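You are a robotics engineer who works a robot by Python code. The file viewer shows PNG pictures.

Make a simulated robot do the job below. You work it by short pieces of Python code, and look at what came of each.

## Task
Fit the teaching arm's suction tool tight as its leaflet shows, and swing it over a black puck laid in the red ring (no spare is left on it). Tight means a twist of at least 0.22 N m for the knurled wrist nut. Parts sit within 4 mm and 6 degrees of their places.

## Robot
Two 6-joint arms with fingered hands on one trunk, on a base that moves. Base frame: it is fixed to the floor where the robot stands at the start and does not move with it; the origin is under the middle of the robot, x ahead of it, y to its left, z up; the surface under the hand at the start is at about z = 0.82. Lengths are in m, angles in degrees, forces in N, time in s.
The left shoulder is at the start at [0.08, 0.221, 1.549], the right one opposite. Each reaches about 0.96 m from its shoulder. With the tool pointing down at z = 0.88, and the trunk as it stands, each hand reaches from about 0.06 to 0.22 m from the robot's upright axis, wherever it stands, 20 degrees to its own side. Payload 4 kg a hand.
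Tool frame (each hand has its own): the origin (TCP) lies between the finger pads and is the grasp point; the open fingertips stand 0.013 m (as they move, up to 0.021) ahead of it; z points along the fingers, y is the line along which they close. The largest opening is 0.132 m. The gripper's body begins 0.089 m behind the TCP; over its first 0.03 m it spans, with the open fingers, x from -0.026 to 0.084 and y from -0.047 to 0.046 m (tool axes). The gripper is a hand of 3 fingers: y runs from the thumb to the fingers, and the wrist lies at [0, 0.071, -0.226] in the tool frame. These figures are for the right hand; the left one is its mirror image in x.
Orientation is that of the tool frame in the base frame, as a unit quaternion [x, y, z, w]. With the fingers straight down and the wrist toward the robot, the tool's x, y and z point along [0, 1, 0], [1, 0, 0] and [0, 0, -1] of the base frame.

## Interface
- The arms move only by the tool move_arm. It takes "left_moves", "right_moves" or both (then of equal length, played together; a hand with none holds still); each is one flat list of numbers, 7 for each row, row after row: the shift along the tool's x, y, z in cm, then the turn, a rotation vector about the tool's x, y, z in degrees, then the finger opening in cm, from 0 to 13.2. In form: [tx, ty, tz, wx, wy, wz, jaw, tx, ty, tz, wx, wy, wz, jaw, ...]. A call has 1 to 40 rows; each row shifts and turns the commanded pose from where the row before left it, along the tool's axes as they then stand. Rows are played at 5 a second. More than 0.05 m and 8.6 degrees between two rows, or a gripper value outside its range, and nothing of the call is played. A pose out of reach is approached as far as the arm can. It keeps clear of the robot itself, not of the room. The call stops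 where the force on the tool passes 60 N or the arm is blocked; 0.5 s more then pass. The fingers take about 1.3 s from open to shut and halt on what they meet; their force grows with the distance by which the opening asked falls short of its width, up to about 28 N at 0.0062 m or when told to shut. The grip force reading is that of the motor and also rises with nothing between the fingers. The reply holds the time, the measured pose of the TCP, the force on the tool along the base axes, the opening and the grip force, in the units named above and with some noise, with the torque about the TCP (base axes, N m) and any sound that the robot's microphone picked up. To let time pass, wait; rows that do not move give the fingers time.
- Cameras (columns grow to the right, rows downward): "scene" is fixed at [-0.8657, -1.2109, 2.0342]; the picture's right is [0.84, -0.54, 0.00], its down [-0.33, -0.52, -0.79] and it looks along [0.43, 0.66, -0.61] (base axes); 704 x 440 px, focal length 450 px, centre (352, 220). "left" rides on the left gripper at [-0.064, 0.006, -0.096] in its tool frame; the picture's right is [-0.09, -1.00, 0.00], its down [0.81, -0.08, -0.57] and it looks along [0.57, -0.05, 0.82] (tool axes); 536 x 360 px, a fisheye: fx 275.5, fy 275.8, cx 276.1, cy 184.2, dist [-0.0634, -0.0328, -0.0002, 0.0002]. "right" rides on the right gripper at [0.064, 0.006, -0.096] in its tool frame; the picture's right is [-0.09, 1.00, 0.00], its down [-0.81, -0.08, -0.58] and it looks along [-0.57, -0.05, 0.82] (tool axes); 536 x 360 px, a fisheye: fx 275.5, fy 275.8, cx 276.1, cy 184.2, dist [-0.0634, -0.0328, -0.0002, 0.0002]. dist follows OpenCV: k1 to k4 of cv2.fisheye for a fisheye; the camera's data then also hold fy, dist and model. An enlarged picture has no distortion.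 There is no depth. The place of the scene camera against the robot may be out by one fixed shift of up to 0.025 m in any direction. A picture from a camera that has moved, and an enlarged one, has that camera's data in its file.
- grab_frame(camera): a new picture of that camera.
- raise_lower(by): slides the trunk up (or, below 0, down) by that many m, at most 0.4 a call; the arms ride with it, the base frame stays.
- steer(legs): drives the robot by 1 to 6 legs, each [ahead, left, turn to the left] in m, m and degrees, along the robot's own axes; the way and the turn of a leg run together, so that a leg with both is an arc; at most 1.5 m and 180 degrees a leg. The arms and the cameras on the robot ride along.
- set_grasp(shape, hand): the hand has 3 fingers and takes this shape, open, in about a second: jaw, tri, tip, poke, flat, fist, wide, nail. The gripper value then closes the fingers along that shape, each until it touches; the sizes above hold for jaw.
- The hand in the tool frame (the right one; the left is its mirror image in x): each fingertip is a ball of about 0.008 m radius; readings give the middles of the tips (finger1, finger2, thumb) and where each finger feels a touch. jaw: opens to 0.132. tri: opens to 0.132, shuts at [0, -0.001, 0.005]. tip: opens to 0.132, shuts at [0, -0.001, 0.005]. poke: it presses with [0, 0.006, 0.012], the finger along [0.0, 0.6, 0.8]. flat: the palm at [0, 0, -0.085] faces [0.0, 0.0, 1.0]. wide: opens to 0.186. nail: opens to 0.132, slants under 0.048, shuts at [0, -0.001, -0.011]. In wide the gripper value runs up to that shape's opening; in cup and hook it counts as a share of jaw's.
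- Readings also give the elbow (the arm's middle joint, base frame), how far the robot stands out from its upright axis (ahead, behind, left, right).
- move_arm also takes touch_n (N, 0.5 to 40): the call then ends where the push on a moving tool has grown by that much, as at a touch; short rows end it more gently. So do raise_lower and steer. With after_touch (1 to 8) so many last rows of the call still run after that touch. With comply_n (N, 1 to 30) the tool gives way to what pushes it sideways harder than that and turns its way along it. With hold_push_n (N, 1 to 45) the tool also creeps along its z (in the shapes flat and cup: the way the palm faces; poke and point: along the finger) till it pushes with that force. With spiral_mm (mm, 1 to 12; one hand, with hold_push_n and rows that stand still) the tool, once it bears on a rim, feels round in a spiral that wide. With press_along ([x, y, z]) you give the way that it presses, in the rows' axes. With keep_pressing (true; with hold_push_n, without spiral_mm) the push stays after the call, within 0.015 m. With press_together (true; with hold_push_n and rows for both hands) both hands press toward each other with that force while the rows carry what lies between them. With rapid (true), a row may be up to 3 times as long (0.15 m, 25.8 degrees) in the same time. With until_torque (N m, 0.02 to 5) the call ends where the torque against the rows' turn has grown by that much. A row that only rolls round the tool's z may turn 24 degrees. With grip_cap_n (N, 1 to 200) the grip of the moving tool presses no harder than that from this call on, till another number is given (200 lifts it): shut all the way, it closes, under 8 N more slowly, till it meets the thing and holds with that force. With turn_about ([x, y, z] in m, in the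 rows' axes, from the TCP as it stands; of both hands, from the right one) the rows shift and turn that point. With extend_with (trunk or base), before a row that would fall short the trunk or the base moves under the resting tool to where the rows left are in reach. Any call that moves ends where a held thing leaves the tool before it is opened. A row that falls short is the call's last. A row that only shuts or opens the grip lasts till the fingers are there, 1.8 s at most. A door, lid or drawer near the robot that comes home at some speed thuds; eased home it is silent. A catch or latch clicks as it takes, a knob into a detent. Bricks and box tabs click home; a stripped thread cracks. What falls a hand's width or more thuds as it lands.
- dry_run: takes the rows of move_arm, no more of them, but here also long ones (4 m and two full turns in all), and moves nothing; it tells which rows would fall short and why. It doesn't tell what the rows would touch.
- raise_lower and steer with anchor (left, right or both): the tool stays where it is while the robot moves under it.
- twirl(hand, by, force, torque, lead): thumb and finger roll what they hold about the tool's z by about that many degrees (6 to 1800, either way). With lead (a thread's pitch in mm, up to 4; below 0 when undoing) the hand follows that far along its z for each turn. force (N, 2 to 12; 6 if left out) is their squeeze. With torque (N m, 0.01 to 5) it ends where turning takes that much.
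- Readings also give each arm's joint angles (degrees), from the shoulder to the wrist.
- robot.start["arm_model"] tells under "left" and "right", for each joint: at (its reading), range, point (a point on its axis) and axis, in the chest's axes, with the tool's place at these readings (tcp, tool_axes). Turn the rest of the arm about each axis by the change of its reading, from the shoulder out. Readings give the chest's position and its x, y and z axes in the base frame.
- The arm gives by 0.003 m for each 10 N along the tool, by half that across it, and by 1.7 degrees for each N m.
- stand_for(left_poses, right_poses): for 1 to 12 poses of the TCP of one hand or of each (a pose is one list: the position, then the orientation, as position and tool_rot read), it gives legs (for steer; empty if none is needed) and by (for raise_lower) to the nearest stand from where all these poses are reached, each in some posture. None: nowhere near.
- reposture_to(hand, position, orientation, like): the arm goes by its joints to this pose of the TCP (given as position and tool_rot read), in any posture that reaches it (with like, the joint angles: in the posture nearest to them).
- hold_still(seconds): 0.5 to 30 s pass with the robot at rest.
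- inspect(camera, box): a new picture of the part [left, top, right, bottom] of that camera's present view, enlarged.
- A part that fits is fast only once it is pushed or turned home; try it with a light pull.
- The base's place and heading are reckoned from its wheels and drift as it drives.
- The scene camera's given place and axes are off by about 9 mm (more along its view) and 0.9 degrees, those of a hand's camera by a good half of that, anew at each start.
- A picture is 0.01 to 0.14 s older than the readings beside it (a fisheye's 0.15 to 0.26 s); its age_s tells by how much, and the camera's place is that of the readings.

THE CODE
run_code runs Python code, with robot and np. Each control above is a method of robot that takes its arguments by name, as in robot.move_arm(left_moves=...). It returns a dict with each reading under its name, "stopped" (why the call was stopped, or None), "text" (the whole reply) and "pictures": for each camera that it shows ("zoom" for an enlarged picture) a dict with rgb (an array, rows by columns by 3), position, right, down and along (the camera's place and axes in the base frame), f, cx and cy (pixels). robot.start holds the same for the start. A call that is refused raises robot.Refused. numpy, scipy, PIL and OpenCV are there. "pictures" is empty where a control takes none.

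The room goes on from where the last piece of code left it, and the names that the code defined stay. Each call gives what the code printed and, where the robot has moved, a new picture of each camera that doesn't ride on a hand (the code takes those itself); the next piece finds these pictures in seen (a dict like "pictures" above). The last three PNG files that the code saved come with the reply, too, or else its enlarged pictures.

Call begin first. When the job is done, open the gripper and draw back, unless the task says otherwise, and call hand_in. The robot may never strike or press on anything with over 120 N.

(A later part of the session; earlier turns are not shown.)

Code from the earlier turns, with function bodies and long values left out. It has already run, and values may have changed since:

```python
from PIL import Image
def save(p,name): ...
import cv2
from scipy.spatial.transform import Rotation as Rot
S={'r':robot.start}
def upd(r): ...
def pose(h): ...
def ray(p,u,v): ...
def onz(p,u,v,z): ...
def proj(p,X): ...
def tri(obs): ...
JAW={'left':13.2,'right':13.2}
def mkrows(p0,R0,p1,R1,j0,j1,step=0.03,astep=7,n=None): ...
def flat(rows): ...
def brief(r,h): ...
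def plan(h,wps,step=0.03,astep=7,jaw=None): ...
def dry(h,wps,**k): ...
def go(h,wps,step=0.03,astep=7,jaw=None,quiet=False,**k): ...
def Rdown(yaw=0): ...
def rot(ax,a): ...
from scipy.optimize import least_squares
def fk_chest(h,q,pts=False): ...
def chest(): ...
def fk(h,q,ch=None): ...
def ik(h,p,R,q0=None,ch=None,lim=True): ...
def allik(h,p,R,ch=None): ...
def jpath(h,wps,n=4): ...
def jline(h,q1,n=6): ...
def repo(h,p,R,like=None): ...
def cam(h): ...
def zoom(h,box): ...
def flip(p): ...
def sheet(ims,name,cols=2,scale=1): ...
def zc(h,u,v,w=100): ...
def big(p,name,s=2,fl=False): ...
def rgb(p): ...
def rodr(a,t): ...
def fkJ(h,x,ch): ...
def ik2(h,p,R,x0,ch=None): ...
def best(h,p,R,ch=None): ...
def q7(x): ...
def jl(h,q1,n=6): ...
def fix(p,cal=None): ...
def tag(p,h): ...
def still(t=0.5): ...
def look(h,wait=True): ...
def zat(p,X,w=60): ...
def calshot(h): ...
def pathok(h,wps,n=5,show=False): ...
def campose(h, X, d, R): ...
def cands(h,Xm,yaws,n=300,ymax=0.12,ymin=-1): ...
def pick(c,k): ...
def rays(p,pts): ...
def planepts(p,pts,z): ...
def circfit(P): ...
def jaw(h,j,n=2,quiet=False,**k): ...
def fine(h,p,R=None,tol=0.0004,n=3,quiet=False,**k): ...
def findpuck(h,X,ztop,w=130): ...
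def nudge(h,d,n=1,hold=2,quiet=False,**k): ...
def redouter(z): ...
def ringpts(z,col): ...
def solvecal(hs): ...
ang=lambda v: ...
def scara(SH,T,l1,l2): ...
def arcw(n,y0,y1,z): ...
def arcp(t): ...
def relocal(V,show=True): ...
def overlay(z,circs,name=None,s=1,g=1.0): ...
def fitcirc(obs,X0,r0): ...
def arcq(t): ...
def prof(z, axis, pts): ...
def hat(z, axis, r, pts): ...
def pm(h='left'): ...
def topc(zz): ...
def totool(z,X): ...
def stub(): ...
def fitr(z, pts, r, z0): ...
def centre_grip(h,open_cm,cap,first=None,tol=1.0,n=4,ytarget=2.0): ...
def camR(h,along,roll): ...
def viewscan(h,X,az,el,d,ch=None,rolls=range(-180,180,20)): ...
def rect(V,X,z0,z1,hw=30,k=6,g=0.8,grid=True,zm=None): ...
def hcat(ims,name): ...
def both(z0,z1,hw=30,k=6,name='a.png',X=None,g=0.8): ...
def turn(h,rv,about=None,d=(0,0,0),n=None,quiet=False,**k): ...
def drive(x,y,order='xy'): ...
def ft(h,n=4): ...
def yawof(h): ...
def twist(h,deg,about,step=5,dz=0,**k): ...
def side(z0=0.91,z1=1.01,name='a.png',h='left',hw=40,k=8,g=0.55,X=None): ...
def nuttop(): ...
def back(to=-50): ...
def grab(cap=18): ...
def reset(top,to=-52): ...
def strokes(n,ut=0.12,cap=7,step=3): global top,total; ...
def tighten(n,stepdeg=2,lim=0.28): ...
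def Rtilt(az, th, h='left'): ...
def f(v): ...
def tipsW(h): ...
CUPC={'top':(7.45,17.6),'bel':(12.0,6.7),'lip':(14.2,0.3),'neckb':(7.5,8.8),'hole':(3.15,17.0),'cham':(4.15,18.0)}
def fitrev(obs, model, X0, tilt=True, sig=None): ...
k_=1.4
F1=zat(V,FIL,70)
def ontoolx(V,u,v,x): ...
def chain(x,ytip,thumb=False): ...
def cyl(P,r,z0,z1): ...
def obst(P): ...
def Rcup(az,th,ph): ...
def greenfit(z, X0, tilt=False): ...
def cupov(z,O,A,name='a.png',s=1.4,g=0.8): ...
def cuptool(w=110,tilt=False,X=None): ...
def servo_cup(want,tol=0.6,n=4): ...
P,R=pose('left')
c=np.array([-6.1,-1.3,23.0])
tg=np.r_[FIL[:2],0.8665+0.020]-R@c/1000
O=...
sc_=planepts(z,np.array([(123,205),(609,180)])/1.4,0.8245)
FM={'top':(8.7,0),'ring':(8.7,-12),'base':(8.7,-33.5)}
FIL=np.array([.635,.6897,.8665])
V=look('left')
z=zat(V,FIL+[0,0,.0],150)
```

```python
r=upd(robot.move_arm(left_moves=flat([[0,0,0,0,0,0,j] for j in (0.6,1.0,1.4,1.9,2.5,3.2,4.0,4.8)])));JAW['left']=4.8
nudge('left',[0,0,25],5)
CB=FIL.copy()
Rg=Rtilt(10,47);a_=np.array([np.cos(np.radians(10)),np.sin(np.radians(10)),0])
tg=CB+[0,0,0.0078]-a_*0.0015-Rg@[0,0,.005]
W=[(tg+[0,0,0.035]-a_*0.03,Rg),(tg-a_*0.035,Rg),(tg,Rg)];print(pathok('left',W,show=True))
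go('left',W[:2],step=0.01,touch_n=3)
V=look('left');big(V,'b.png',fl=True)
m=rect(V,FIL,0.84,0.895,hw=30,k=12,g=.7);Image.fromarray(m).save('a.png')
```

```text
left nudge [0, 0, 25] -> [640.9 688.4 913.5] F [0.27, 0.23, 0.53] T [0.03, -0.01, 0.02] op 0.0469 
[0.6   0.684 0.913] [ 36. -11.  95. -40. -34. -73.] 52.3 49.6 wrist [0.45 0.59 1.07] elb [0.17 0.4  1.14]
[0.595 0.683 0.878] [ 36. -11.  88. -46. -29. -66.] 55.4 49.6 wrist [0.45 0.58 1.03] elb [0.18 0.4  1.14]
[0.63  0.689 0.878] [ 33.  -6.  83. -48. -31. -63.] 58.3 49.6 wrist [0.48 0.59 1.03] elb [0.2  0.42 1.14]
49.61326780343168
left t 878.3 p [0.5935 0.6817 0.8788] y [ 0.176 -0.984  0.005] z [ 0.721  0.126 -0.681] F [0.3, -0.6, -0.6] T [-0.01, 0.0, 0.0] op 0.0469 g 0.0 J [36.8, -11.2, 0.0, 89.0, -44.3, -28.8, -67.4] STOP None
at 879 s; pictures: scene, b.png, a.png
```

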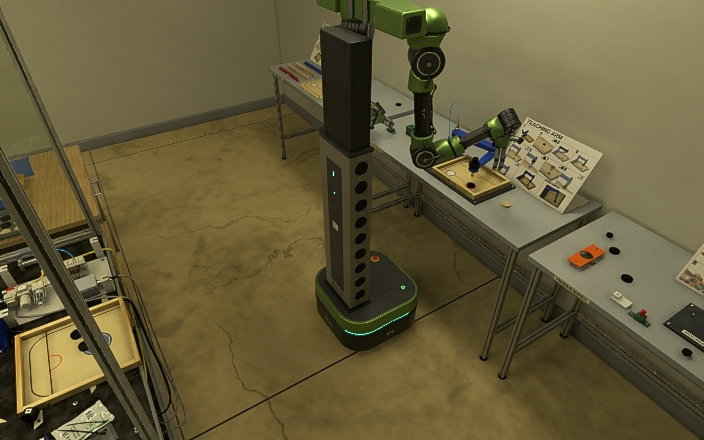

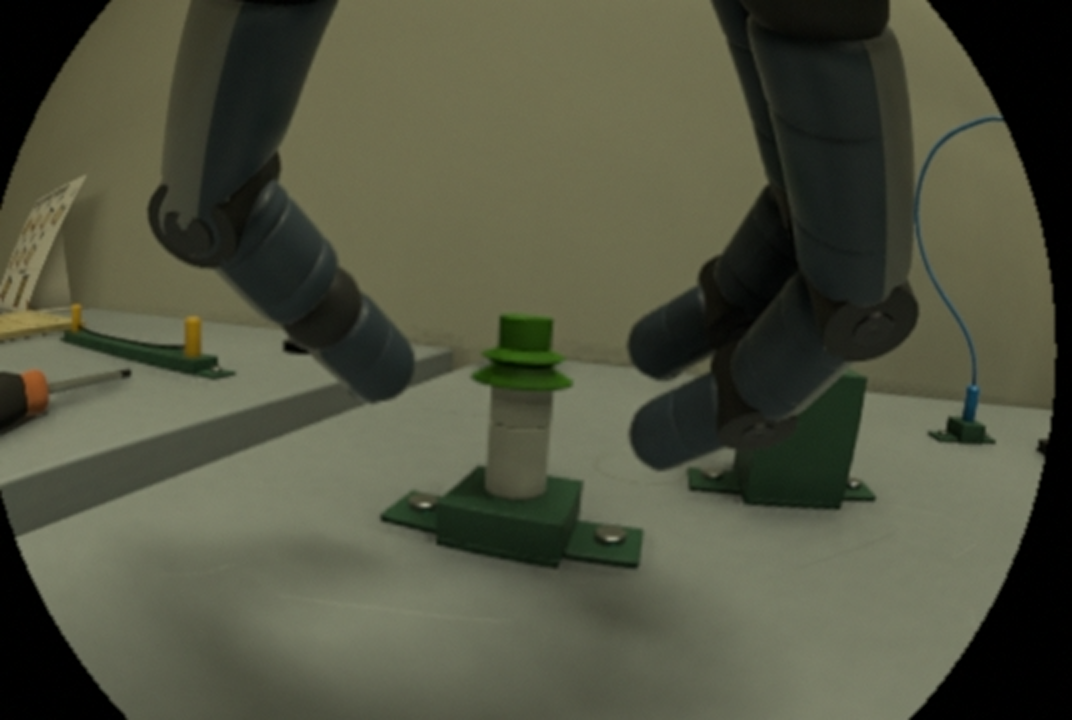

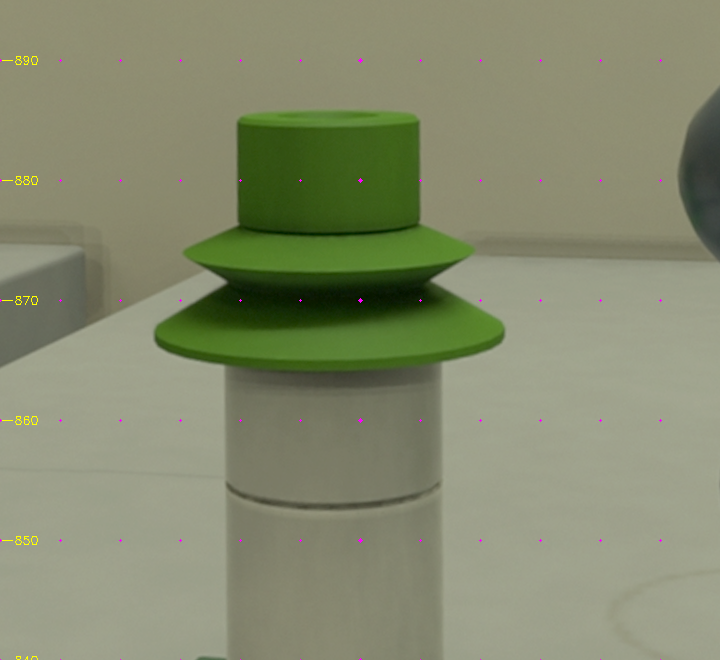

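```python
V=look('left');z=zat(V,FIL+[0,0,.008],90);O,A=greenfit(z,FIL)
want=np.array([0,0,5])+Rg.T@(a_*1.5-np.array([0,0,7.8]));print(want)
P,R=pose('left');nudge('left',R@(totool(z,O)*1000-want),8,touch_n=2)
c,z,O,A=servo_cup(want,n=5)
cupov(z,O,A)
save(zoom('scene',[372,108,404,140]),'b.png')
```

```text
cup base [634.1 692.1 867.2] lean [-0.5  0.2] med 0.08 tool [19.9 -3.1 38.6]
[-4.6816 -0.     11.4166]
left nudge [35.5169  9.5192 -0.5406] -> [629.2 691.8 877.1] F [0.06, -0.17, -0.31] T [0.0, 0.0, 0.0] op 0.0469 
cup base [634.4 690.6 868.2] lean [-0.  0.] med 0.06 tool [-4.   2.5  9.6]
cup base [633.6 690.5 868.7] lean [-0.  0.] med 0.07 tool [-5.4  0.3 11.2]
cup base [634.9 690.1 867.2] lean [-0.4  0.3] med 0.08 tool [-5.4  0.  12.2]
cup base [633.6 691.5 868.4] lean [-0.  0.] med 0.06 tool [-2.8 -0.9 10.8]
cup base [633.8 691.1 867.1] lean [-0.4  0. ] med 0.08 tool [-7.4  0.6 11.8]
at 887 s; pictures: scene, a.png, b.png
```

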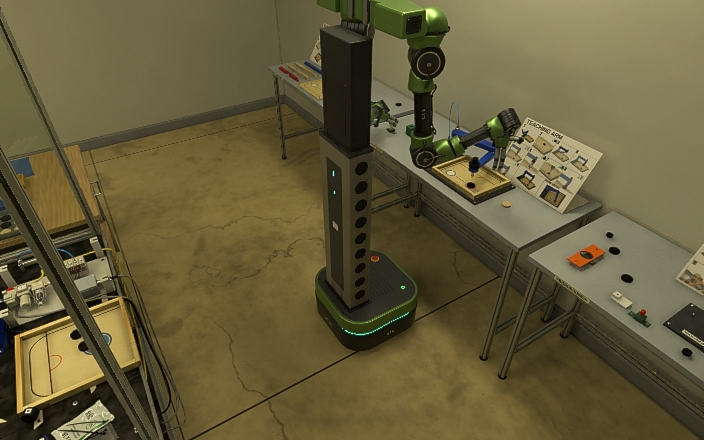

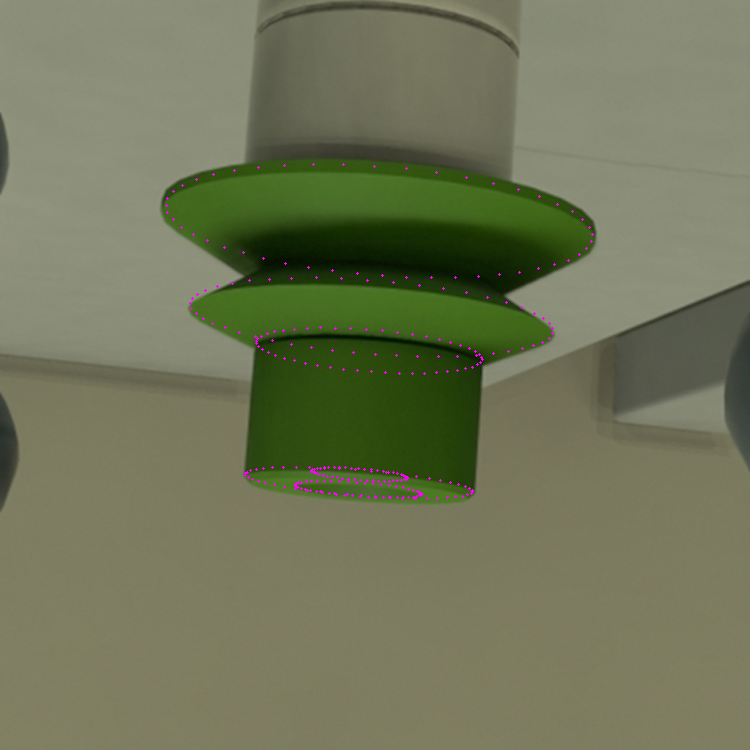

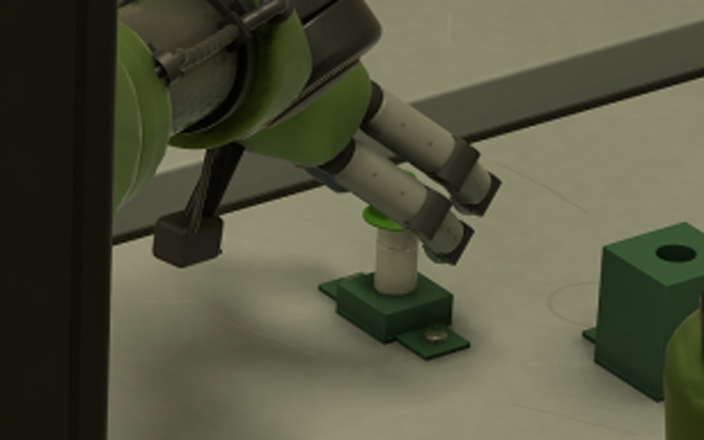

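```python
CUPP=[(14.45,0),(14.45,.7),(8.3,4.3),(12,7.0),(7.5,9.0),(7.5,17.8),(7.1,18.2)]
CUPC={'top':(7.5,17.8),'bel':(12.0,7.0),'lip':(14.45,0.3),'neckb':(7.5,9.0),'hole':(3.15,17.2),'cham':(4.15,18.2)}
def greenfit(z,X0,tilt=False,quiet=False):
    m=rgb(z).astype(float);g=(m[...,1]>1.35*m[...,0])&(m[...,1]>2.2*m[...,2])&(m[...,1]>14)
    g=cv2.morphologyEx(g.astype(np.uint8),cv2.MORPH_CLOSE,np.ones((5,5),np.uint8));g=cv2.morphologyEx(g,cv2.MORPH_OPEN,np.ones((5,5),np.uint8))
    c=np.vstack([c_[:,0] for c_ in cv2.findContours(g,cv2.RETR_EXTERNAL,cv2.CHAIN_APPROX_NONE)[0] if cv2.contourArea(c_)>2500])+.5;c=c[::4]
    t=np.linspace(0,2*np.pi,90,endpoint=False)
    def f(v):
        A=Rot.from_rotvec(np.radians([v[3],v[4],0])).as_matrix();U=[proj(z,(v[:3]+A[:,2]*h_+r_*(np.outer(np.cos(t),A[:,0])+np.outer(np.sin(t),A[:,1])))/1000).astype(np.float32) for r_,h_ in CUPP]
        H=[cv2.convexHull(np.vstack([a,b])) for a,b in zip(U[:-1],U[1:])];sc=np.linalg.norm(v[:3]/1000-z['position'])/z['f']*1000
        return np.r_[[max(cv2.pointPolygonTest(h_,(float(p[0]),float(p[1])),True) for h_ in H)*sc for p in c],v[3:]*(0.01 if tilt else 10)]
    v=np.r_[np.array(X0)*1000,0,0];uv=proj(z,np.array(X0)+[0,0,.007]);sc=np.linalg.norm(np.array(X0)-z['position'])/z['f']*1000
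    v[:3]+=(z['right']*(c.mean(0)[0]-uv[0])+z['down']*(c.mean(0)[1]-uv[1]))*sc
    for fs in (1.0,0.15):
        s=least_squares(lambda w:f(v+w-100),np.full(5,100.),loss='cauchy',f_scale=fs,diff_step=3e-4);v=v+s.x-100
    A=Rot.from_rotvec(np.radians([v[3],v[4],0])).as_matrix();O=v[:3]/1000
    if not quiet: print('cup base',v[:3].round(1),'lean',np.degrees(A[:2,2]).round(1),'med',np.median(np.abs(s.fun)).round(2),'tool',(totool(z,O)*1000).round(1),'P',(z['P']*1000).round(1))
    return O,A
def servo_cup(want,tol=0.7,n=10,gain=0.5):
    for i in range(n):
        c,z,O,A=cuptool(X=want)
        if np.abs(c-want).max()<tol: break
        if i<n-1: nudge('left',pose('left')[1]@(c-want)*gain,quiet=True)
    return c,z,O,A
want=np.array([0,0,5])+Rg.T@(a_*1.5-np.array([0,0,7.6]));print(want)
c,z,O,A=servo_cup(want);_=cupov(z,O,A)
```

```text
[-4.5353 -0.     11.2802]
cup base [634.7 691.3 866.8] lean [-0.   0.3] med 0.03 tool [-7.1  0.5 12.6] P [630.3 691.1 880.6]
cup base [635.7 691.1 868.3] lean [-0.   0.3] med 0.04 tool [-3.  -0.  11.1] P [629.7 690.1 878. ]
cup base [636.  691.8 867.8] lean [-0.  0.] med 0.04 tool [-5.3 -1.7 12.3] P [631.  689.2 880. ]
cup base [635.7 691.6 869.4] lean [-0.   0.3] med 0.04 tool [-2.5  0.1  9. ] P [630.8 690.9 877.4]
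cup base [635.5 691.3 868.3] lean [-0.   0.3] med 0.03 tool [-3.5  0.8 12.5] P [628.6 691.  879.4]
cup base [635.6 691.3 868.1] lean [-0.   0.3] med 0.03 tool [-5.   0.2 12. ] P [630.2 690.6 879.9]
cup base [635.5 691.3 868.1] lean [-0.   0.4] med 0.04 tool [-5.   0.2 12. ] P [630.2 690.6 879.9]
at 895 s; pictures: scene, a.png
```

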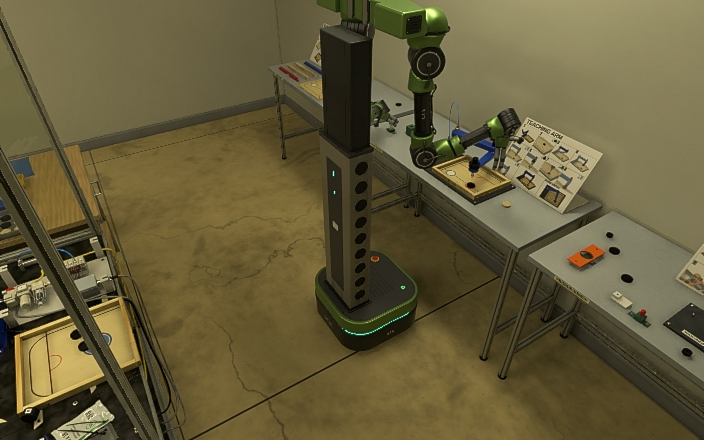

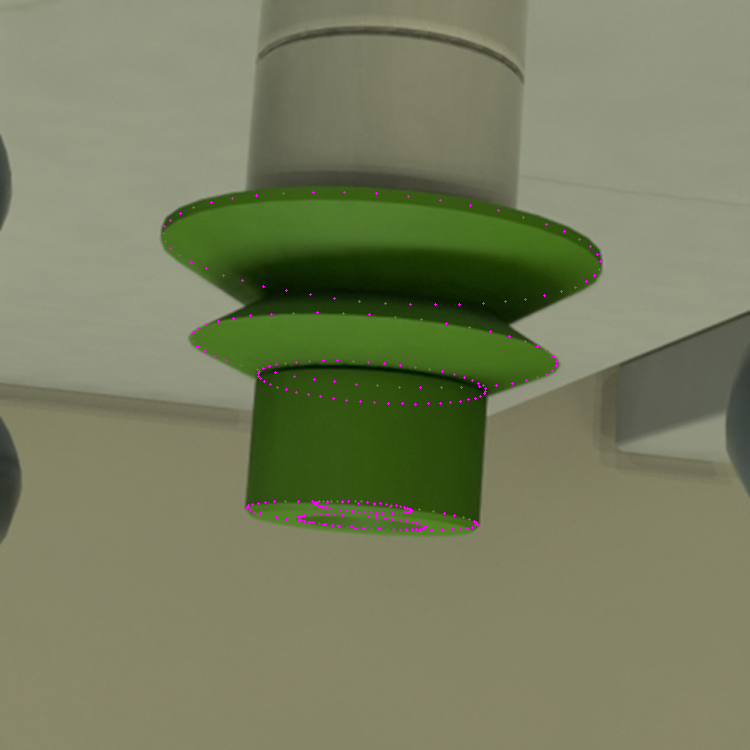

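```python
want=np.array([0,0,5])+Rg.T@(a_*1.3-np.array([0,0,7.0]));print(want)
c,z,O,A=servo_cup(want,tol=0.8,n=14,gain=0.6)
if np.abs(c-want).max()<0.8:
    jaw('left',3.2)
    r=jaw('left',0,3,grip_cap_n=5);r=still();print(r['left_fingertips'],r.get('left_touch'),r['left_grip_force'],r['left_mean force'])
    c,z,O,A=cuptool(tilt=True,X=c,w=130)
_=cupov(z,O,A)
```

```text
[-4.2329 -0.     10.7247]
cup base [635.5 691.3 868.1] lean [-0.   0.3] med 0.03 tool [-5.   0.2 11.9] P [630.2 690.6 879.9]
cup base [635.2 690.7 867.7] lean [-0.   0.3] med 0.03 tool [-5.2  0.2 11.4] P [630.4 690.1 879.3]
cup base [635.8 691.  869.4] lean [-0.   0.3] med 0.04 tool [-3.8  0.3  8.5] P [632.2 690.7 877.9]
cup base [635.6 691.5 868.3] lean [-0.  0.] med 0.04 tool [-4.1 -1.3 11.6] P [630.2 689.2 879.2]
cup base [634.5 691.6 867.8] lean [-0.   0.3] med 0.03 tool [-6.7  0.2 10.5] P [631.4 691.4 879.8]
cup base [636.3 691.3 868.2] lean [-0.   0.3] med 0.04 tool [-3.   0.3 12.4] P [629.4 690.4 878.8]
cup base [634.3 690.9 867.1] lean [-0.   0.4] med 0.03 tool [-5.8  1.2 10.2] P [630.6 691.5 878.3]
cup base [635.3 690.9 868. ] lean [-0.  0.] med 0.04 tool [-3.6  0.5 11.2] P [629.5 690.4 878.3]
left jaw 3.2 op 0.0323 g 0.0 tips [[-0.0116, 0.0241, 0.0055], [0.0121, 0.024, 0.0055], [0.0004, -0.0249, 0.0038]] F [0.6, -0.4, -0.8] None
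left jaw 0 op 0.0176 g 3.5 tips [[-0.0124, 0.02, 0.0051], [0.0125, 0.0076, 0.0062], [0.0003, -0.0219, 0.0036]] F [-0.2, 0.3, 1.7] None
[[-0.0118, 0.018, 0.0047], [0.0116, 0.0081, 0.0044], [-0.0001, -0.0208, 0.0034]] [[-0.0089, 0.0128, 0.0055], [0.0079, 0.0044, 0.0037], [-0.0021, -0.014, 0.0046]] 3.2 [0.43, 0.05, 0.66]
cup base [634.7 691.  868.5] lean [-0.9  3.1] med 0.06 tool [-3.6  0.1 10.6] P [629.4 690.3 878.4]
at 908 s; pictures: scene, a.png
```

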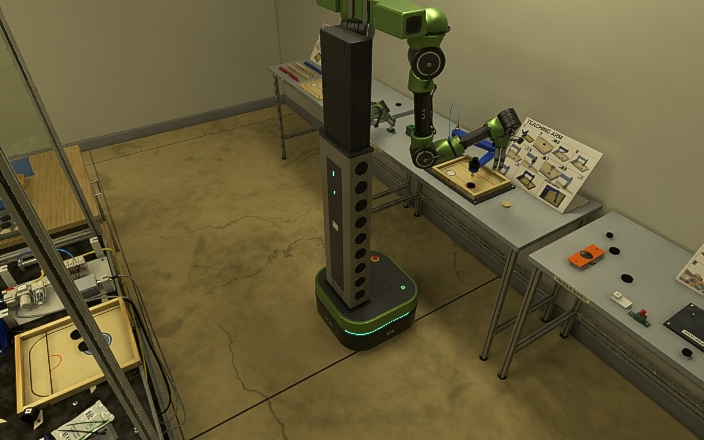

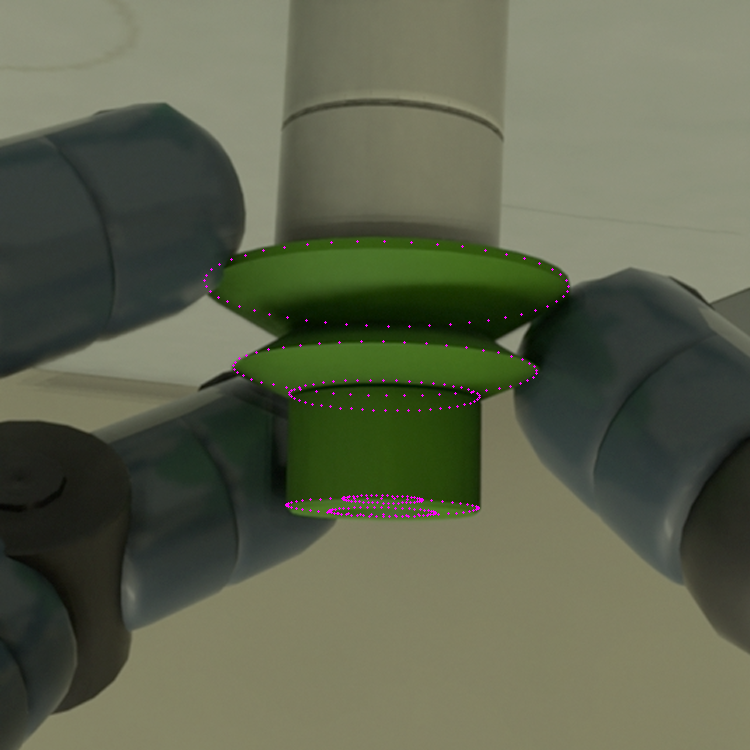

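```python
def gripinfo(h='left'):
    r=still();print(r[h+'_fingertips'],r.get(h+'_touch'),'g',r[h+'_grip_force'],'F',r[h+'_mean force'])
jaw('left',0,4,quiet=True,grip_cap_n=8);gripinfo()
c,z,O,A=cuptool(tilt=True,X=c,w=130);m1=cupov(z,O,A,None,1)
jaw('left',0,4,quiet=True,grip_cap_n=12);gripinfo()
c,z,O,A=cuptool(tilt=True,X=c,w=130);sheet([m1,cupov(z,O,A,None,1)],'a.png',2,1.4)
save(zoom('scene',[378,112,402,134]),'b.png')
```

```text
[[-0.0118, 0.018, 0.0047], [0.0116, 0.0081, 0.0044], [0.0005, -0.0195, 0.0036]] [[-0.008, 0.0133, 0.0039], [0.0067, 0.0042, 0.0038], [-0.0013, -0.0128, 0.0054]] g 6.1 F [0.39, -0.01, 0.41]
cup base [634.9 690.8 868.5] lean [-1.5  3. ] med 0.06 tool [-3.5  0.5 10.7] P [629.4 690.4 878.4]
[[-0.0118, 0.018, 0.0047], [0.0124, 0.0071, 0.0047], [0.0005, -0.0195, 0.0036]] [[-0.0089, 0.0128, 0.0046], [0.0076, 0.0044, 0.0041], [-0.0009, -0.0127, 0.0059]] g 8.7 F [0.01, 0.35, 0.19]
cup base [634.3 690.5 868.7] lean [-1.1  4. ] med 0.07 tool [-3.8  0.7 10.2] P [629.4 690.4 878.4]
at 911 s; pictures: scene, a.png, b.png
```

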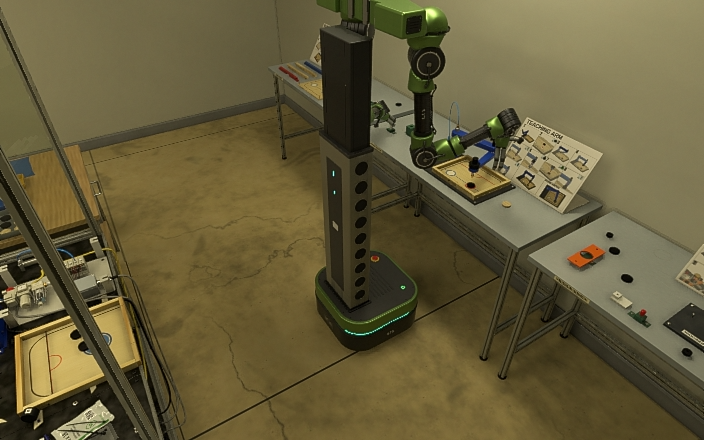

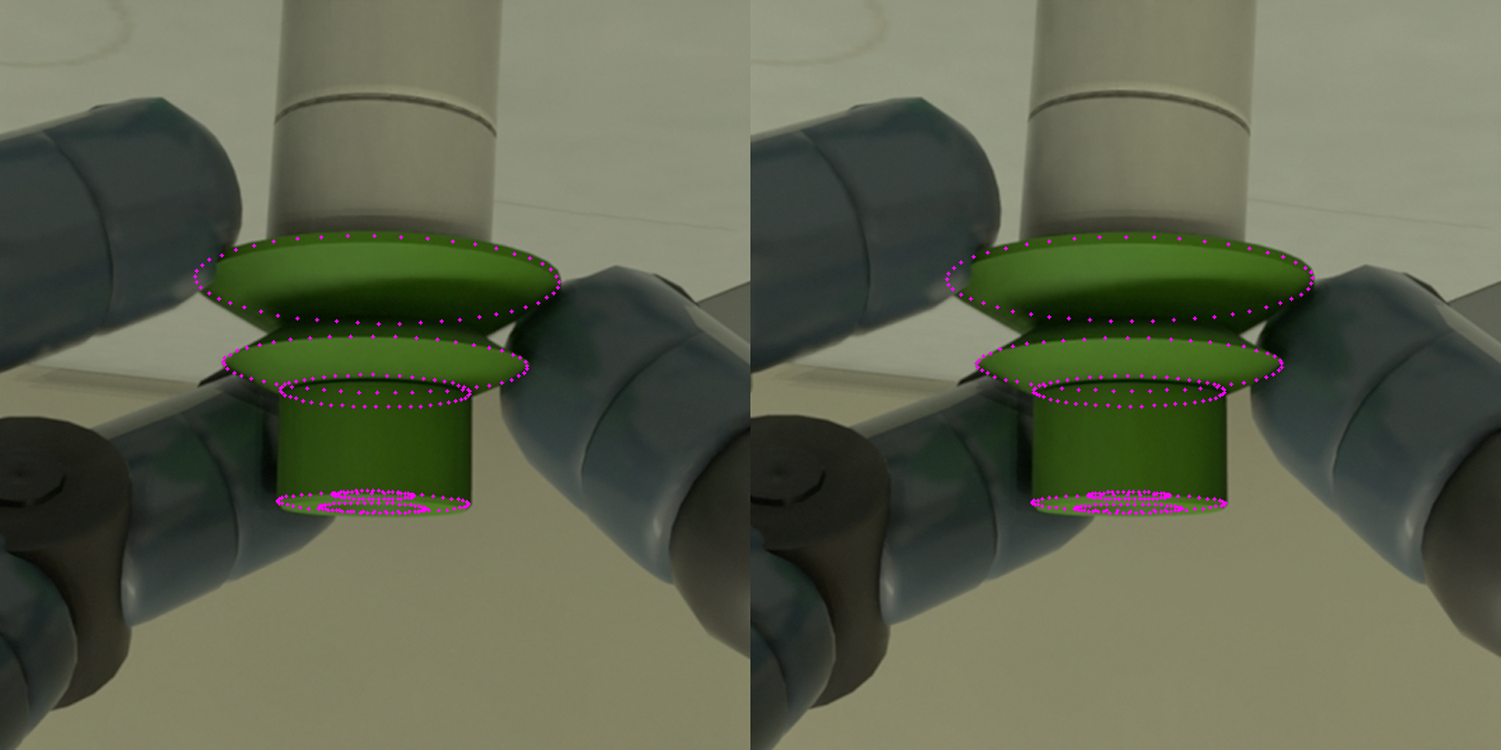

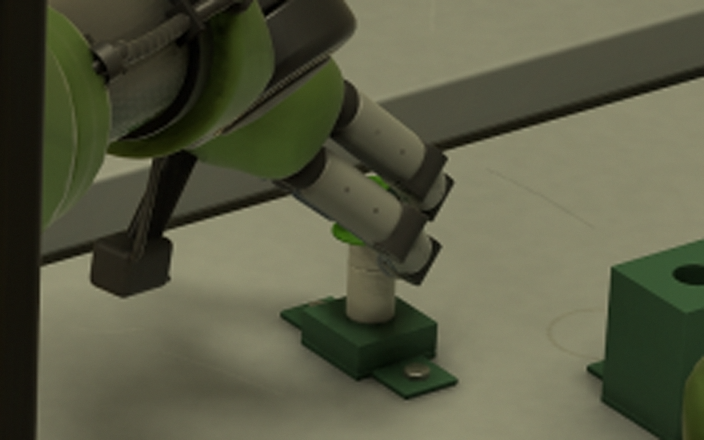

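```python
import inspect as _i
print(pose('left'), pose('right'), JAW)
```

```text
(array([0.6294, 0.6904, 0.8784]), array([[ 0.6697,  0.176 ,  0.7215],
       [ 0.1235, -0.9844,  0.1256],
       [ 0.7323,  0.005 , -0.6809]])) (array([ 0.539 , -0.1565,  1.0515]), array([[ 0.7068, -0.7075,  0.0018],
       [-0.7075, -0.7068, -0.0008],
       [ 0.0018, -0.0008, -1.    ]])) {'left': 0, 'right': 6.2}
at 911 s; pictures: none, as the robot has not moved
```

```python
gripinfo('left')
nudge('left',(0,0,5),n=3)
c,z,O,A=cuptool(w=150,tilt=True,X=c);cupov(z,O,A,'a.png')
gripinfo('left')
big(look('left'),'b.png')
```

```text
[[-0.0118, 0.018, 0.0047], [0.0124, 0.0071, 0.0047], [0.0005, -0.0195, 0.0036]] [[-0.0084, 0.0133, 0.0037], [0.0075, 0.0047, 0.0037], [-0.001, -0.0128, 0.0056]] g 8.7 F [-0.46, -0.14, -0.21]
left nudge (0, 0, 5) -> [628.2 690.  881.8] F [0.44, 0.05, 0.2] T [0.01, -0.01, -0.04] op 0.0168 
cup base [634.1 690.4 872.5] lean [-0.8  4.4] med 0.07 tool [-2.7  0.6 10.7] P [628.1 690.  881.8]
[[-0.0118, 0.018, 0.0047], [0.0124, 0.0071, 0.0047], [0.0005, -0.0195, 0.0036]] [[-0.0082, 0.0127, 0.0041], [0.0074, 0.004, 0.0049], [-0.0001, -0.0128, 0.0043]] g 8.5 F [-0.03, -0.14, -0.2]
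at 915 s; pictures: scene, a.png, b.png
```

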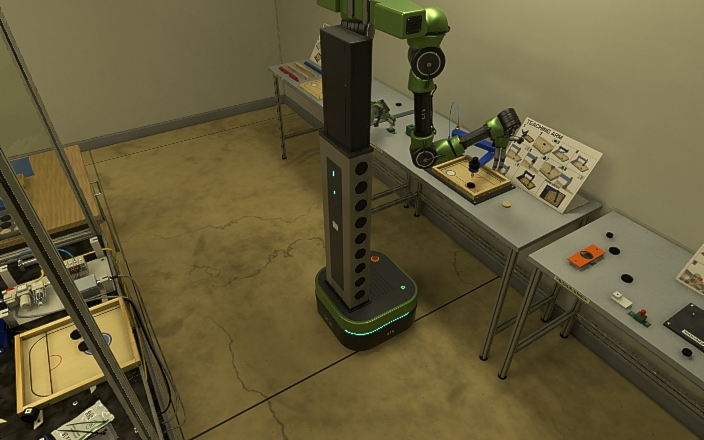

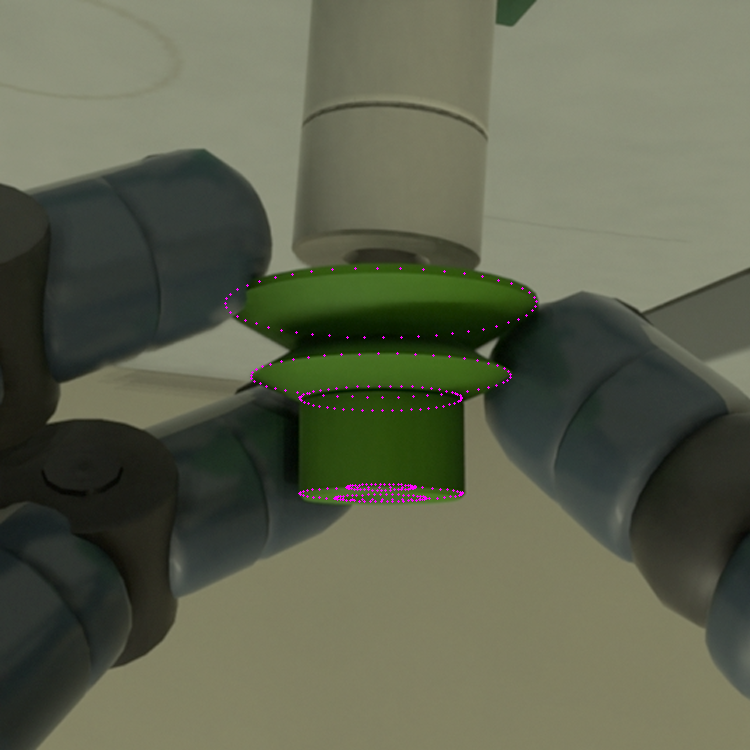

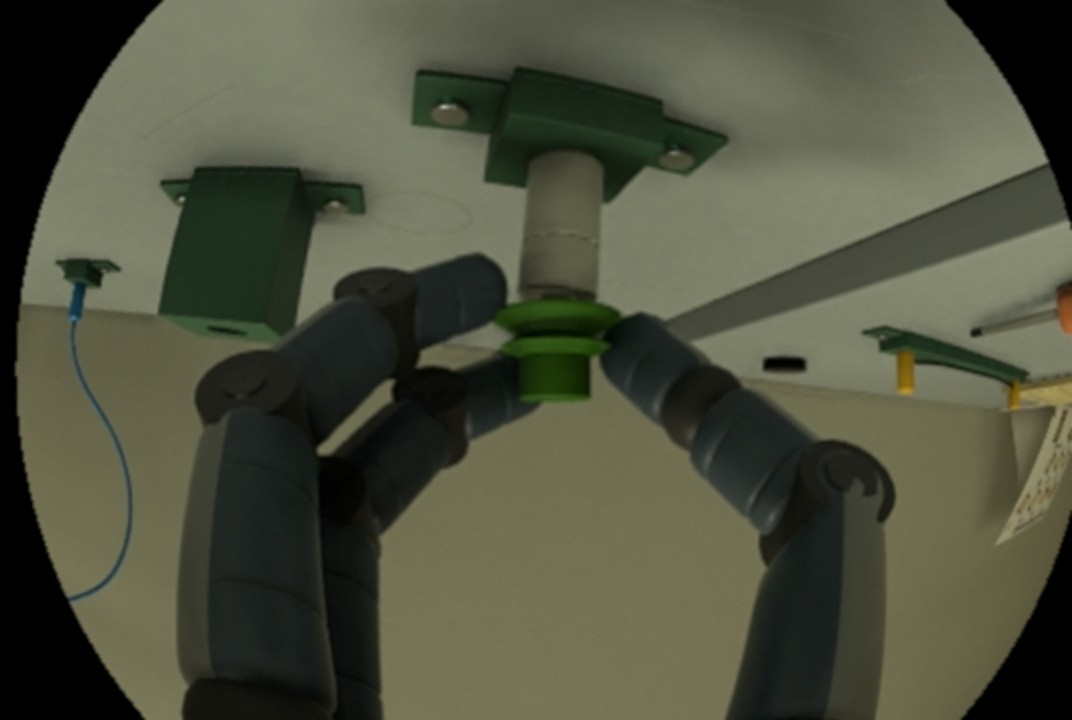

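```python
P,R=pose('left')
go('left',[(P+[0,0,0.03],None)],step=0.008)
print(pathok('left',[((0.50,0.62,0.98),None)],show=True))
go('left',[((0.50,0.62,0.98),None)],step=0.02)
c,z,O,A=cuptool(w=150,tilt=True,X=c);cupov(z,O,A,'a.png')
print(S['r'].keys()); print(S['r']['text'])
```

```text
left t 915.8 p [0.6287 0.6877 0.9111] y [ 0.176 -0.984  0.005] z [ 0.721  0.126 -0.681] F [-1.2, -0.6, 0.3] T [-0.01, 0.02, -0.02] op 0.0168 g 8.4 J [34.0, -7.9, 0.0, 91.5, -40.8, -35.1, -71.0] STOP None
[0.5  0.62 0.98] [ 37. -31. 120. -33. -38. -81.] 27.1 27.1 wrist [0.35 0.52 1.13] elb [0.07 0.32 1.18]
27.063962031410824
left t 917.7 p [0.5398 0.6436 0.9587] y [ 0.176 -0.984  0.005] z [ 0.721  0.126 -0.681] F [0.5, -0.6, -0.1] T [0.0, 0.04, -0.01] op 0.0171 g 8.9 J [36.7, -23.9, 0.0, 112.4, -34.0, -37.3, -79.6] STOP None
cup base [535.5 641.8 950. ] lean [8.8 7.5] med 0.3 tool [-9.9  1.3  2.9] P [539.8 643.9 959.2]
dict_keys(['stopped', 'text', 'clock', 'left_position', 'left_tool_rot', 'left_ft_force', 'left_mean force', 'left_torque', 'left_opening', 'left_grip_force', 'left_shape', 'left_fingertips', 'left_touch', 'left_joint angles', 'left_elbow', 'right_position', 'right_tool_rot', 'right_ft_force', 'right_mean force', 'right_torque', 'right_opening', 'right_grip_force', 'right_shape', 'right_fingertips', 'right_joint angles', 'right_elbow', 'trunk travel left (down, up)', 'robot x, y, heading', 'stands out', 'chest position', 'chest axes', 'pictures'])
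clock: 918.2
left_position: [0.5398, 0.6439, 0.9592]
left_tool_rot: [0.913, 0.082, 0.398, -0.033]
left_ft_force: [0.4, -0.8, -0.1]
left_mean force: [0.05, -0.29, -0.32]
left_torque: [-0.03, 0.0, 0.03]
left_opening: 0.0171
left_grip_force: 8.1
left_shape: jaw
left_fingertips: [[-0.0127, 0.0173, 0.0045], [0.0124, 0.0071, 0.0047], [0.0005, -0.0195, 0.0036]]
left_touch: [[-0.0072, 0.0131, 0.0032], [0.0067, 0.0047, 0.0038], [-0.0012, -0.0141, 0.0046]]
left_joint angles: [36.8, -23.9, 0.0, 112.4, -33.9, -37.3, -79.8]
left_elbow: [0.1072, 0.3469, 1.1607]
right_position: [0.539, -0.1568, 1.0514]
right_tool_rot: [0.924, -0.383, 0.001, 0.0]
right_ft_force: [-0.3, -0.3, -0.7]
right_mean force: [-0.13, -0.12, -0.01]
right_torque: [0.01, 0.01, 0.02]
right_opening: 0.0614
right_grip_force: 0.1
right_shape: jaw
right_fingertips: [[0.0118, 0.0384, 0.0049], [-0.0126, 0.039, 0.005], [-0.0009, -0.0394, 0.0039]]
right_joint angles: [30.5, -1.8, 0.0, 121.2, 40.2, -104.2, 118.8]
right_elbow: [0.2173, -0.0392, 1.1388]
trunk travel left (down, up): [-0.771, 0.069]
robot x, y, heading: [0.1213, 0.1931, -1.1]
stands out: [0.492, 0.29, 0.514, 0.458]
chest position: [0.122, 0.1964, 1.5189]
chest axes: [[0.9997, -0.0229, -0.001], [0.0229, 0.9997, 0.0002], [0.001, -0.0003, 1.0]]
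at 918 s; pictures: scene, a.png
```

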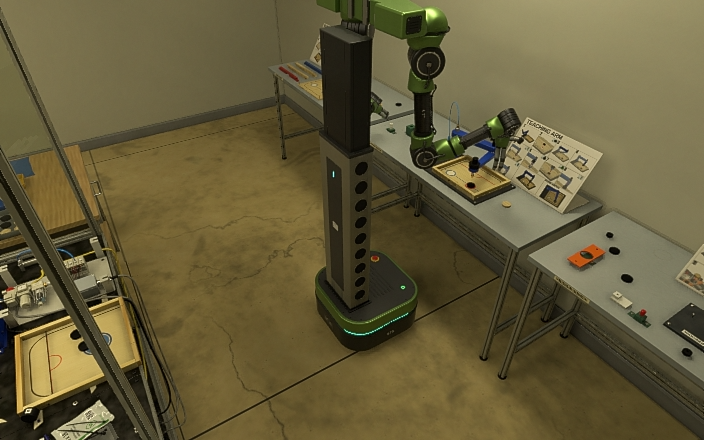

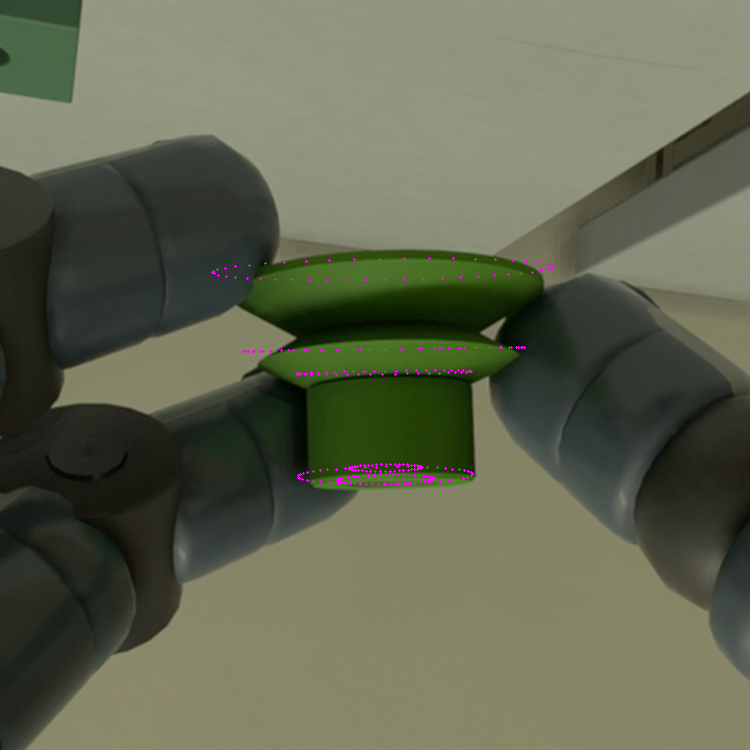

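```python
def greenfit(z,X0,tilt=False,quiet=False,A0=None):
    m=rgb(z).astype(float);g=(m[...,1]>1.3*m[...,0])&(m[...,1]>2.0*m[...,2])&(m[...,1]>14)
    g=cv2.morphologyEx(g.astype(np.uint8),cv2.MORPH_CLOSE,np.ones((5,5),np.uint8));g=cv2.morphologyEx(g,cv2.MORPH_OPEN,np.ones((5,5),np.uint8))
    uv=proj(z,np.array(X0)+[0,0,.007]);sc=np.linalg.norm(np.array(X0)-z['position'])/z['f']*1000
    cs=[c_[:,0] for c_ in cv2.findContours(g,cv2.RETR_EXTERNAL,cv2.CHAIN_APPROX_NONE)[0] if cv2.contourArea(c_)>2500 and np.linalg.norm(c_[:,0].mean(0)-uv)*sc<16]
    c=np.vstack(cs)+.5;c=c[::4]
    t=np.linspace(0,2*np.pi,90,endpoint=False)
    def f(v):
        A=Rot.from_rotvec(np.radians([v[3],v[4],0])).as_matrix();U=[proj(z,(v[:3]+A[:,2]*h_+r_*(np.outer(np.cos(t),A[:,0])+np.outer(np.sin(t),A[:,1])))/1000).astype(np.float32) for r_,h_ in CUPP]
        H=[cv2.convexHull(np.vstack([a,b])) for a,b in zip(U[:-1],U[1:])];sc=np.linalg.norm(v[:3]/1000-z['position'])/z['f']*1000
        return np.r_[[max(cv2.pointPolygonTest(h_,(float(p[0]),float(p[1])),True) for h_ in H)*sc for p in c],v[3:]*(0.01 if tilt else 10)]
    v=np.r_[np.array(X0)*1000,0,0]
    v[:3]+=(z['right']*(c.mean(0)[0]-uv[0])+z['down']*(c.mean(0)[1]-uv[1]))*sc
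    for fs in (1.0,0.15):
        s=least_squares(lambda w:f(v+w-100),np.full(5,100.),loss='cauchy',f_scale=fs,diff_step=3e-4);v=v+s.x-100
    A=Rot.from_rotvec(np.radians([v[3],v[4],0])).as_matrix();O=v[:3]/1000
    if not quiet: print('cup base',v[:3].round(1),'lean',np.degrees(A[:2,2]).round(1),'med',np.median(np.abs(s.fun)).round(2),'tool',(totool(z,O)*1000).round(1),'P',(z['P']*1000).round(1))
    return O,A
c=np.array([-2.7,.6,10.7])
for i in range(2):
    c,z,O,A=cuptool(w=150,tilt=True,X=c);gripinfo();still(2)
cupov(z,O,A,'a.png')
```

```text
cup base [535.4 642.2 950. ] lean [9.4 6.3] med 0.35 tool [-10.    0.9   2.7] P [540.  644.  959.2]
[[-0.0127, 0.0173, 0.0045], [0.0124, 0.0071, 0.0047], [0.0005, -0.0195, 0.0036]] [[-0.0063, 0.0138, 0.0031], [0.0063, 0.0044, 0.0033], [-0.0007, -0.0145, 0.0052]] g 8.3 F [-0.11, 0.24, 0.18]
cup base [535.8 641.9 949.9] lean [9.  6.9] med 0.32 tool [-9.8  1.2  3. ] P [540.  644.  959.2]
[[-0.0127, 0.0173, 0.0045], [0.0124, 0.0071, 0.0047], [0.0005, -0.0195, 0.0036]] [[-0.0074, 0.0126, 0.003], [0.0067, 0.0035, 0.004], [-0.0005, -0.0128, 0.0049]] g 8.5 F [0.55, 0.25, 0.24]
at 924 s; pictures: scene, a.png
```

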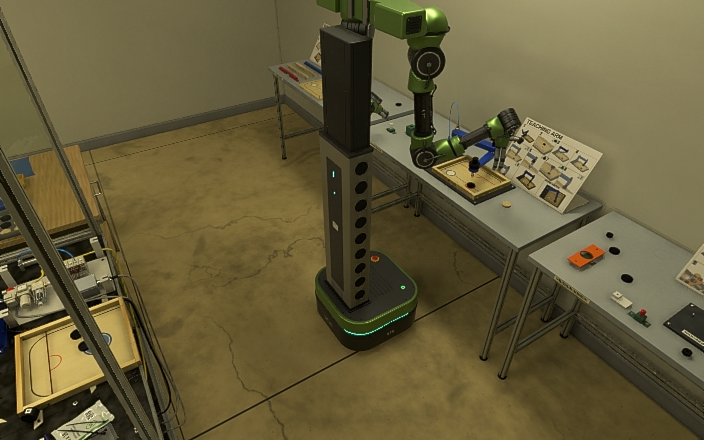

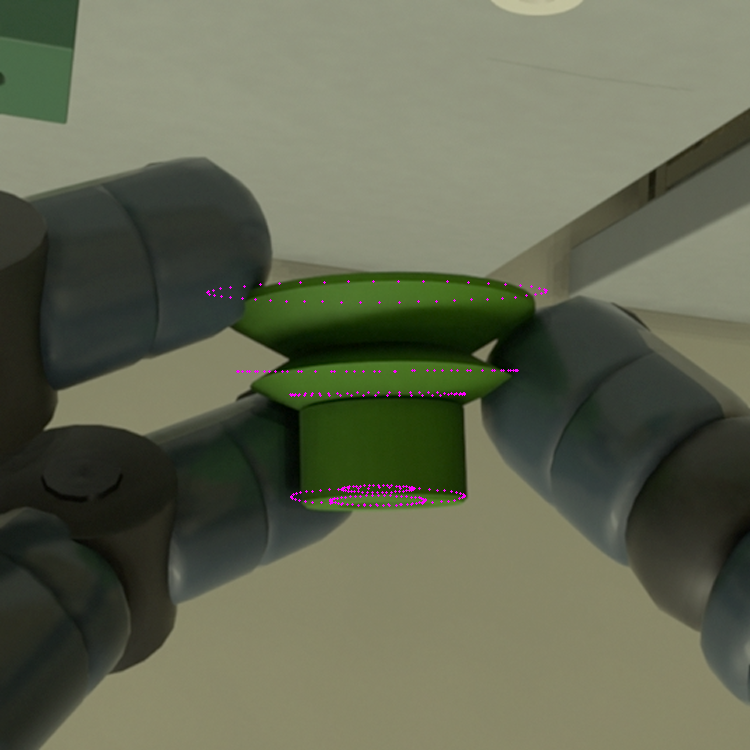

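```python
def greenpts(z,X0):
    m=cv2.GaussianBlur(rgb(z).astype(float),(0,0),1.0);g=(m[...,1]>1.3*m[...,0])&(m[...,1]>2.0*m[...,2])&(m[...,1]>12)
    g=cv2.morphologyEx(g.astype(np.uint8),cv2.MORPH_CLOSE,np.ones((5,5),np.uint8));g=cv2.morphologyEx(g,cv2.MORPH_OPEN,np.ones((5,5),np.uint8))
    uv=proj(z,np.array(X0)+[0,0,.007]);sc=np.linalg.norm(np.array(X0)-z['position'])/z['f']*1000
    cs=[c_[:,0] for c_ in cv2.findContours(g,cv2.RETR_EXTERNAL,cv2.CHAIN_APPROX_NONE)[0] if cv2.contourArea(c_)*sc*sc>20 and np.linalg.norm(c_[:,0].mean(0)-uv)*sc<16]
    return np.vstack(cs)+.5
X0=z['P']+z['R']@np.array([-2.7,.6,10.7])/1000 if 'R' in z else None
pts=greenpts(z,X0)
m=np.clip((rgb(z)/255.)**.7*255,0,255).astype(np.uint8).copy()
for p in pts[::2]: m[int(p[1]),int(p[0])]=(255,0,255)
Image.fromarray(cv2.resize(m,None,fx=1.4,fy=1.4,interpolation=cv2.INTER_NEAREST)).save('a.png')
```

```text
at 924 s; pictures: a.png
```

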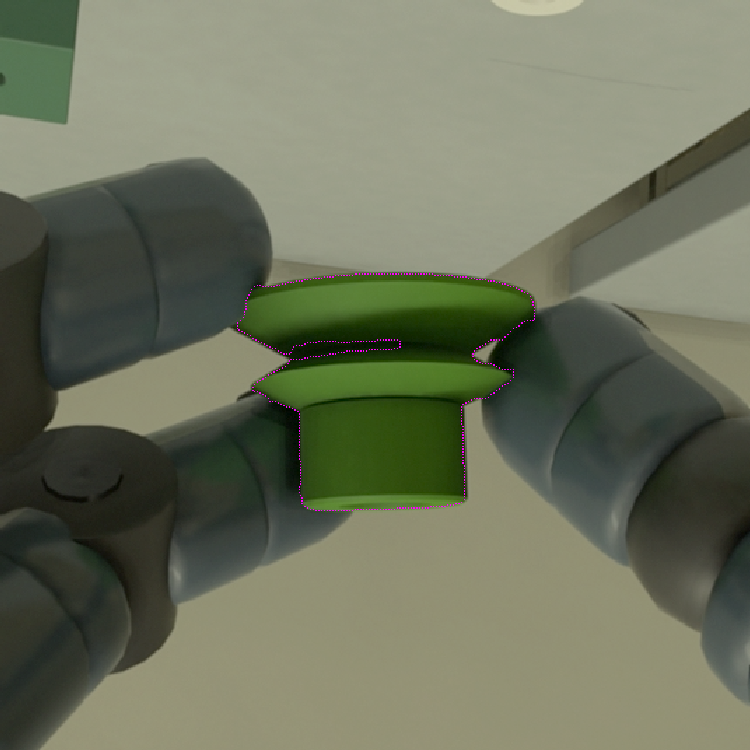

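```python
def greenpts(z,X0,ax=(0,0,1)):
    m=cv2.GaussianBlur(rgb(z).astype(float),(0,0),1.0);g=(m[...,1]>1.25*m[...,0])&(m[...,1]>1.8*m[...,2])&(m[...,1]>6)
    g=cv2.morphologyEx(g.astype(np.uint8),cv2.MORPH_OPEN,np.ones((3,3),np.uint8));g=cv2.morphologyEx(g,cv2.MORPH_CLOSE,np.ones((7,7),np.uint8));g=cv2.morphologyEx(g,cv2.MORPH_OPEN,np.ones((5,5),np.uint8))
    uv=proj(z,np.array(X0)+np.array(ax)*.007);sc=np.linalg.norm(np.array(X0)-z['position'])/z['f']*1000
    cs=[c_[:,0] for c_ in cv2.findContours(g,cv2.RETR_EXTERNAL,cv2.CHAIN_APPROX_NONE)[0] if cv2.contourArea(c_)*sc*sc>20 and np.linalg.norm(c_[:,0].mean(0)-uv)*sc<16]
    return np.vstack(cs)+.5
TT=np.linspace(0,2*np.pi,72,endpoint=False)
def cupres(z,c,v):
    A=Rot.from_rotvec(np.radians([v[3],v[4],0])).as_matrix();U=[proj(z,(v[:3]+A[:,2]*h_+r_*(np.outer(np.cos(TT),A[:,0])+np.outer(np.sin(TT),A[:,1])))/1000).astype(np.float32) for r_,h_ in CUPP]
    H=[cv2.convexHull(np.vstack([a,b])) for a,b in zip(U[:-1],U[1:])];sc=np.linalg.norm(v[:3]/1000-z['position'])/z['f']*1000
    return np.array([max(cv2.pointPolygonTest(h_,(float(p[0]),float(p[1])),True) for h_ in H)*sc for p in c])
def greenfit(z,X0,tilt=False,quiet=False,leans=((0,0),(-8,0),(8,0))):
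    c=greenpts(z,X0);c=c[::max(1,len(c)//200)]
    uv=proj(z,np.array(X0)+[0,0,.007]);sc=np.linalg.norm(np.array(X0)-z['position'])/z['f']*1000
    f=lambda v:np.r_[cupres(z,c,v),v[3:]*(0.01 if tilt else 10)];out=[]
    for l in (leans if tilt else [(0,0)]):
        v=np.r_[np.array(X0)*1000,-l[1],l[0]]
        v[:3]+=(z['right']*(c.mean(0)[0]-uv[0])+z['down']*(c.mean(0)[1]-uv[1]))*sc
        for fs in (0.5,0.12):
            s=least_squares(lambda w:f(v+w-100),np.full(5,100.),loss='cauchy',f_scale=fs,diff_step=3e-4);v=v+s.x-100
        out.append((s.cost,v,s))
    _,v,s=min(out,key=lambda k:k[0])
    A=Rot.from_rotvec(np.radians([v[3],v[4],0])).as_matrix();O=v[:3]/1000
    if not quiet: print('cup base',v[:3].round(1),'top',(v[:3]+A[:,2]*18.2).round(1),'lean',np.degrees(A[:2,2]).round(1),'med',np.median(np.abs(s.fun)).round(2),'tool',(totool(z,O)*1000).round(1),'P',(z['P']*1000).round(1))
    return O,A
O,A=greenfit(z,X0,True);cupov(z,O,A,'a.png');c=totool(z,O)*1000
import copy
print(chest())
```

```text
cup base [544.7 644.3 949.5] top [544.7 646.1 967.7] lean [-0.1  5.7] med 0.08 tool [-3.9  0.5 10. ] P [540.  644.  959.2]
(array([0.1221, 0.1965, 1.5189]), array([[ 0.9997,  0.0229,  0.0011],
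       [-0.0229,  0.9997, -0.0002],
       [-0.0011,  0.0002,  1.    ]]))
at 924 s; pictures: a.png
```

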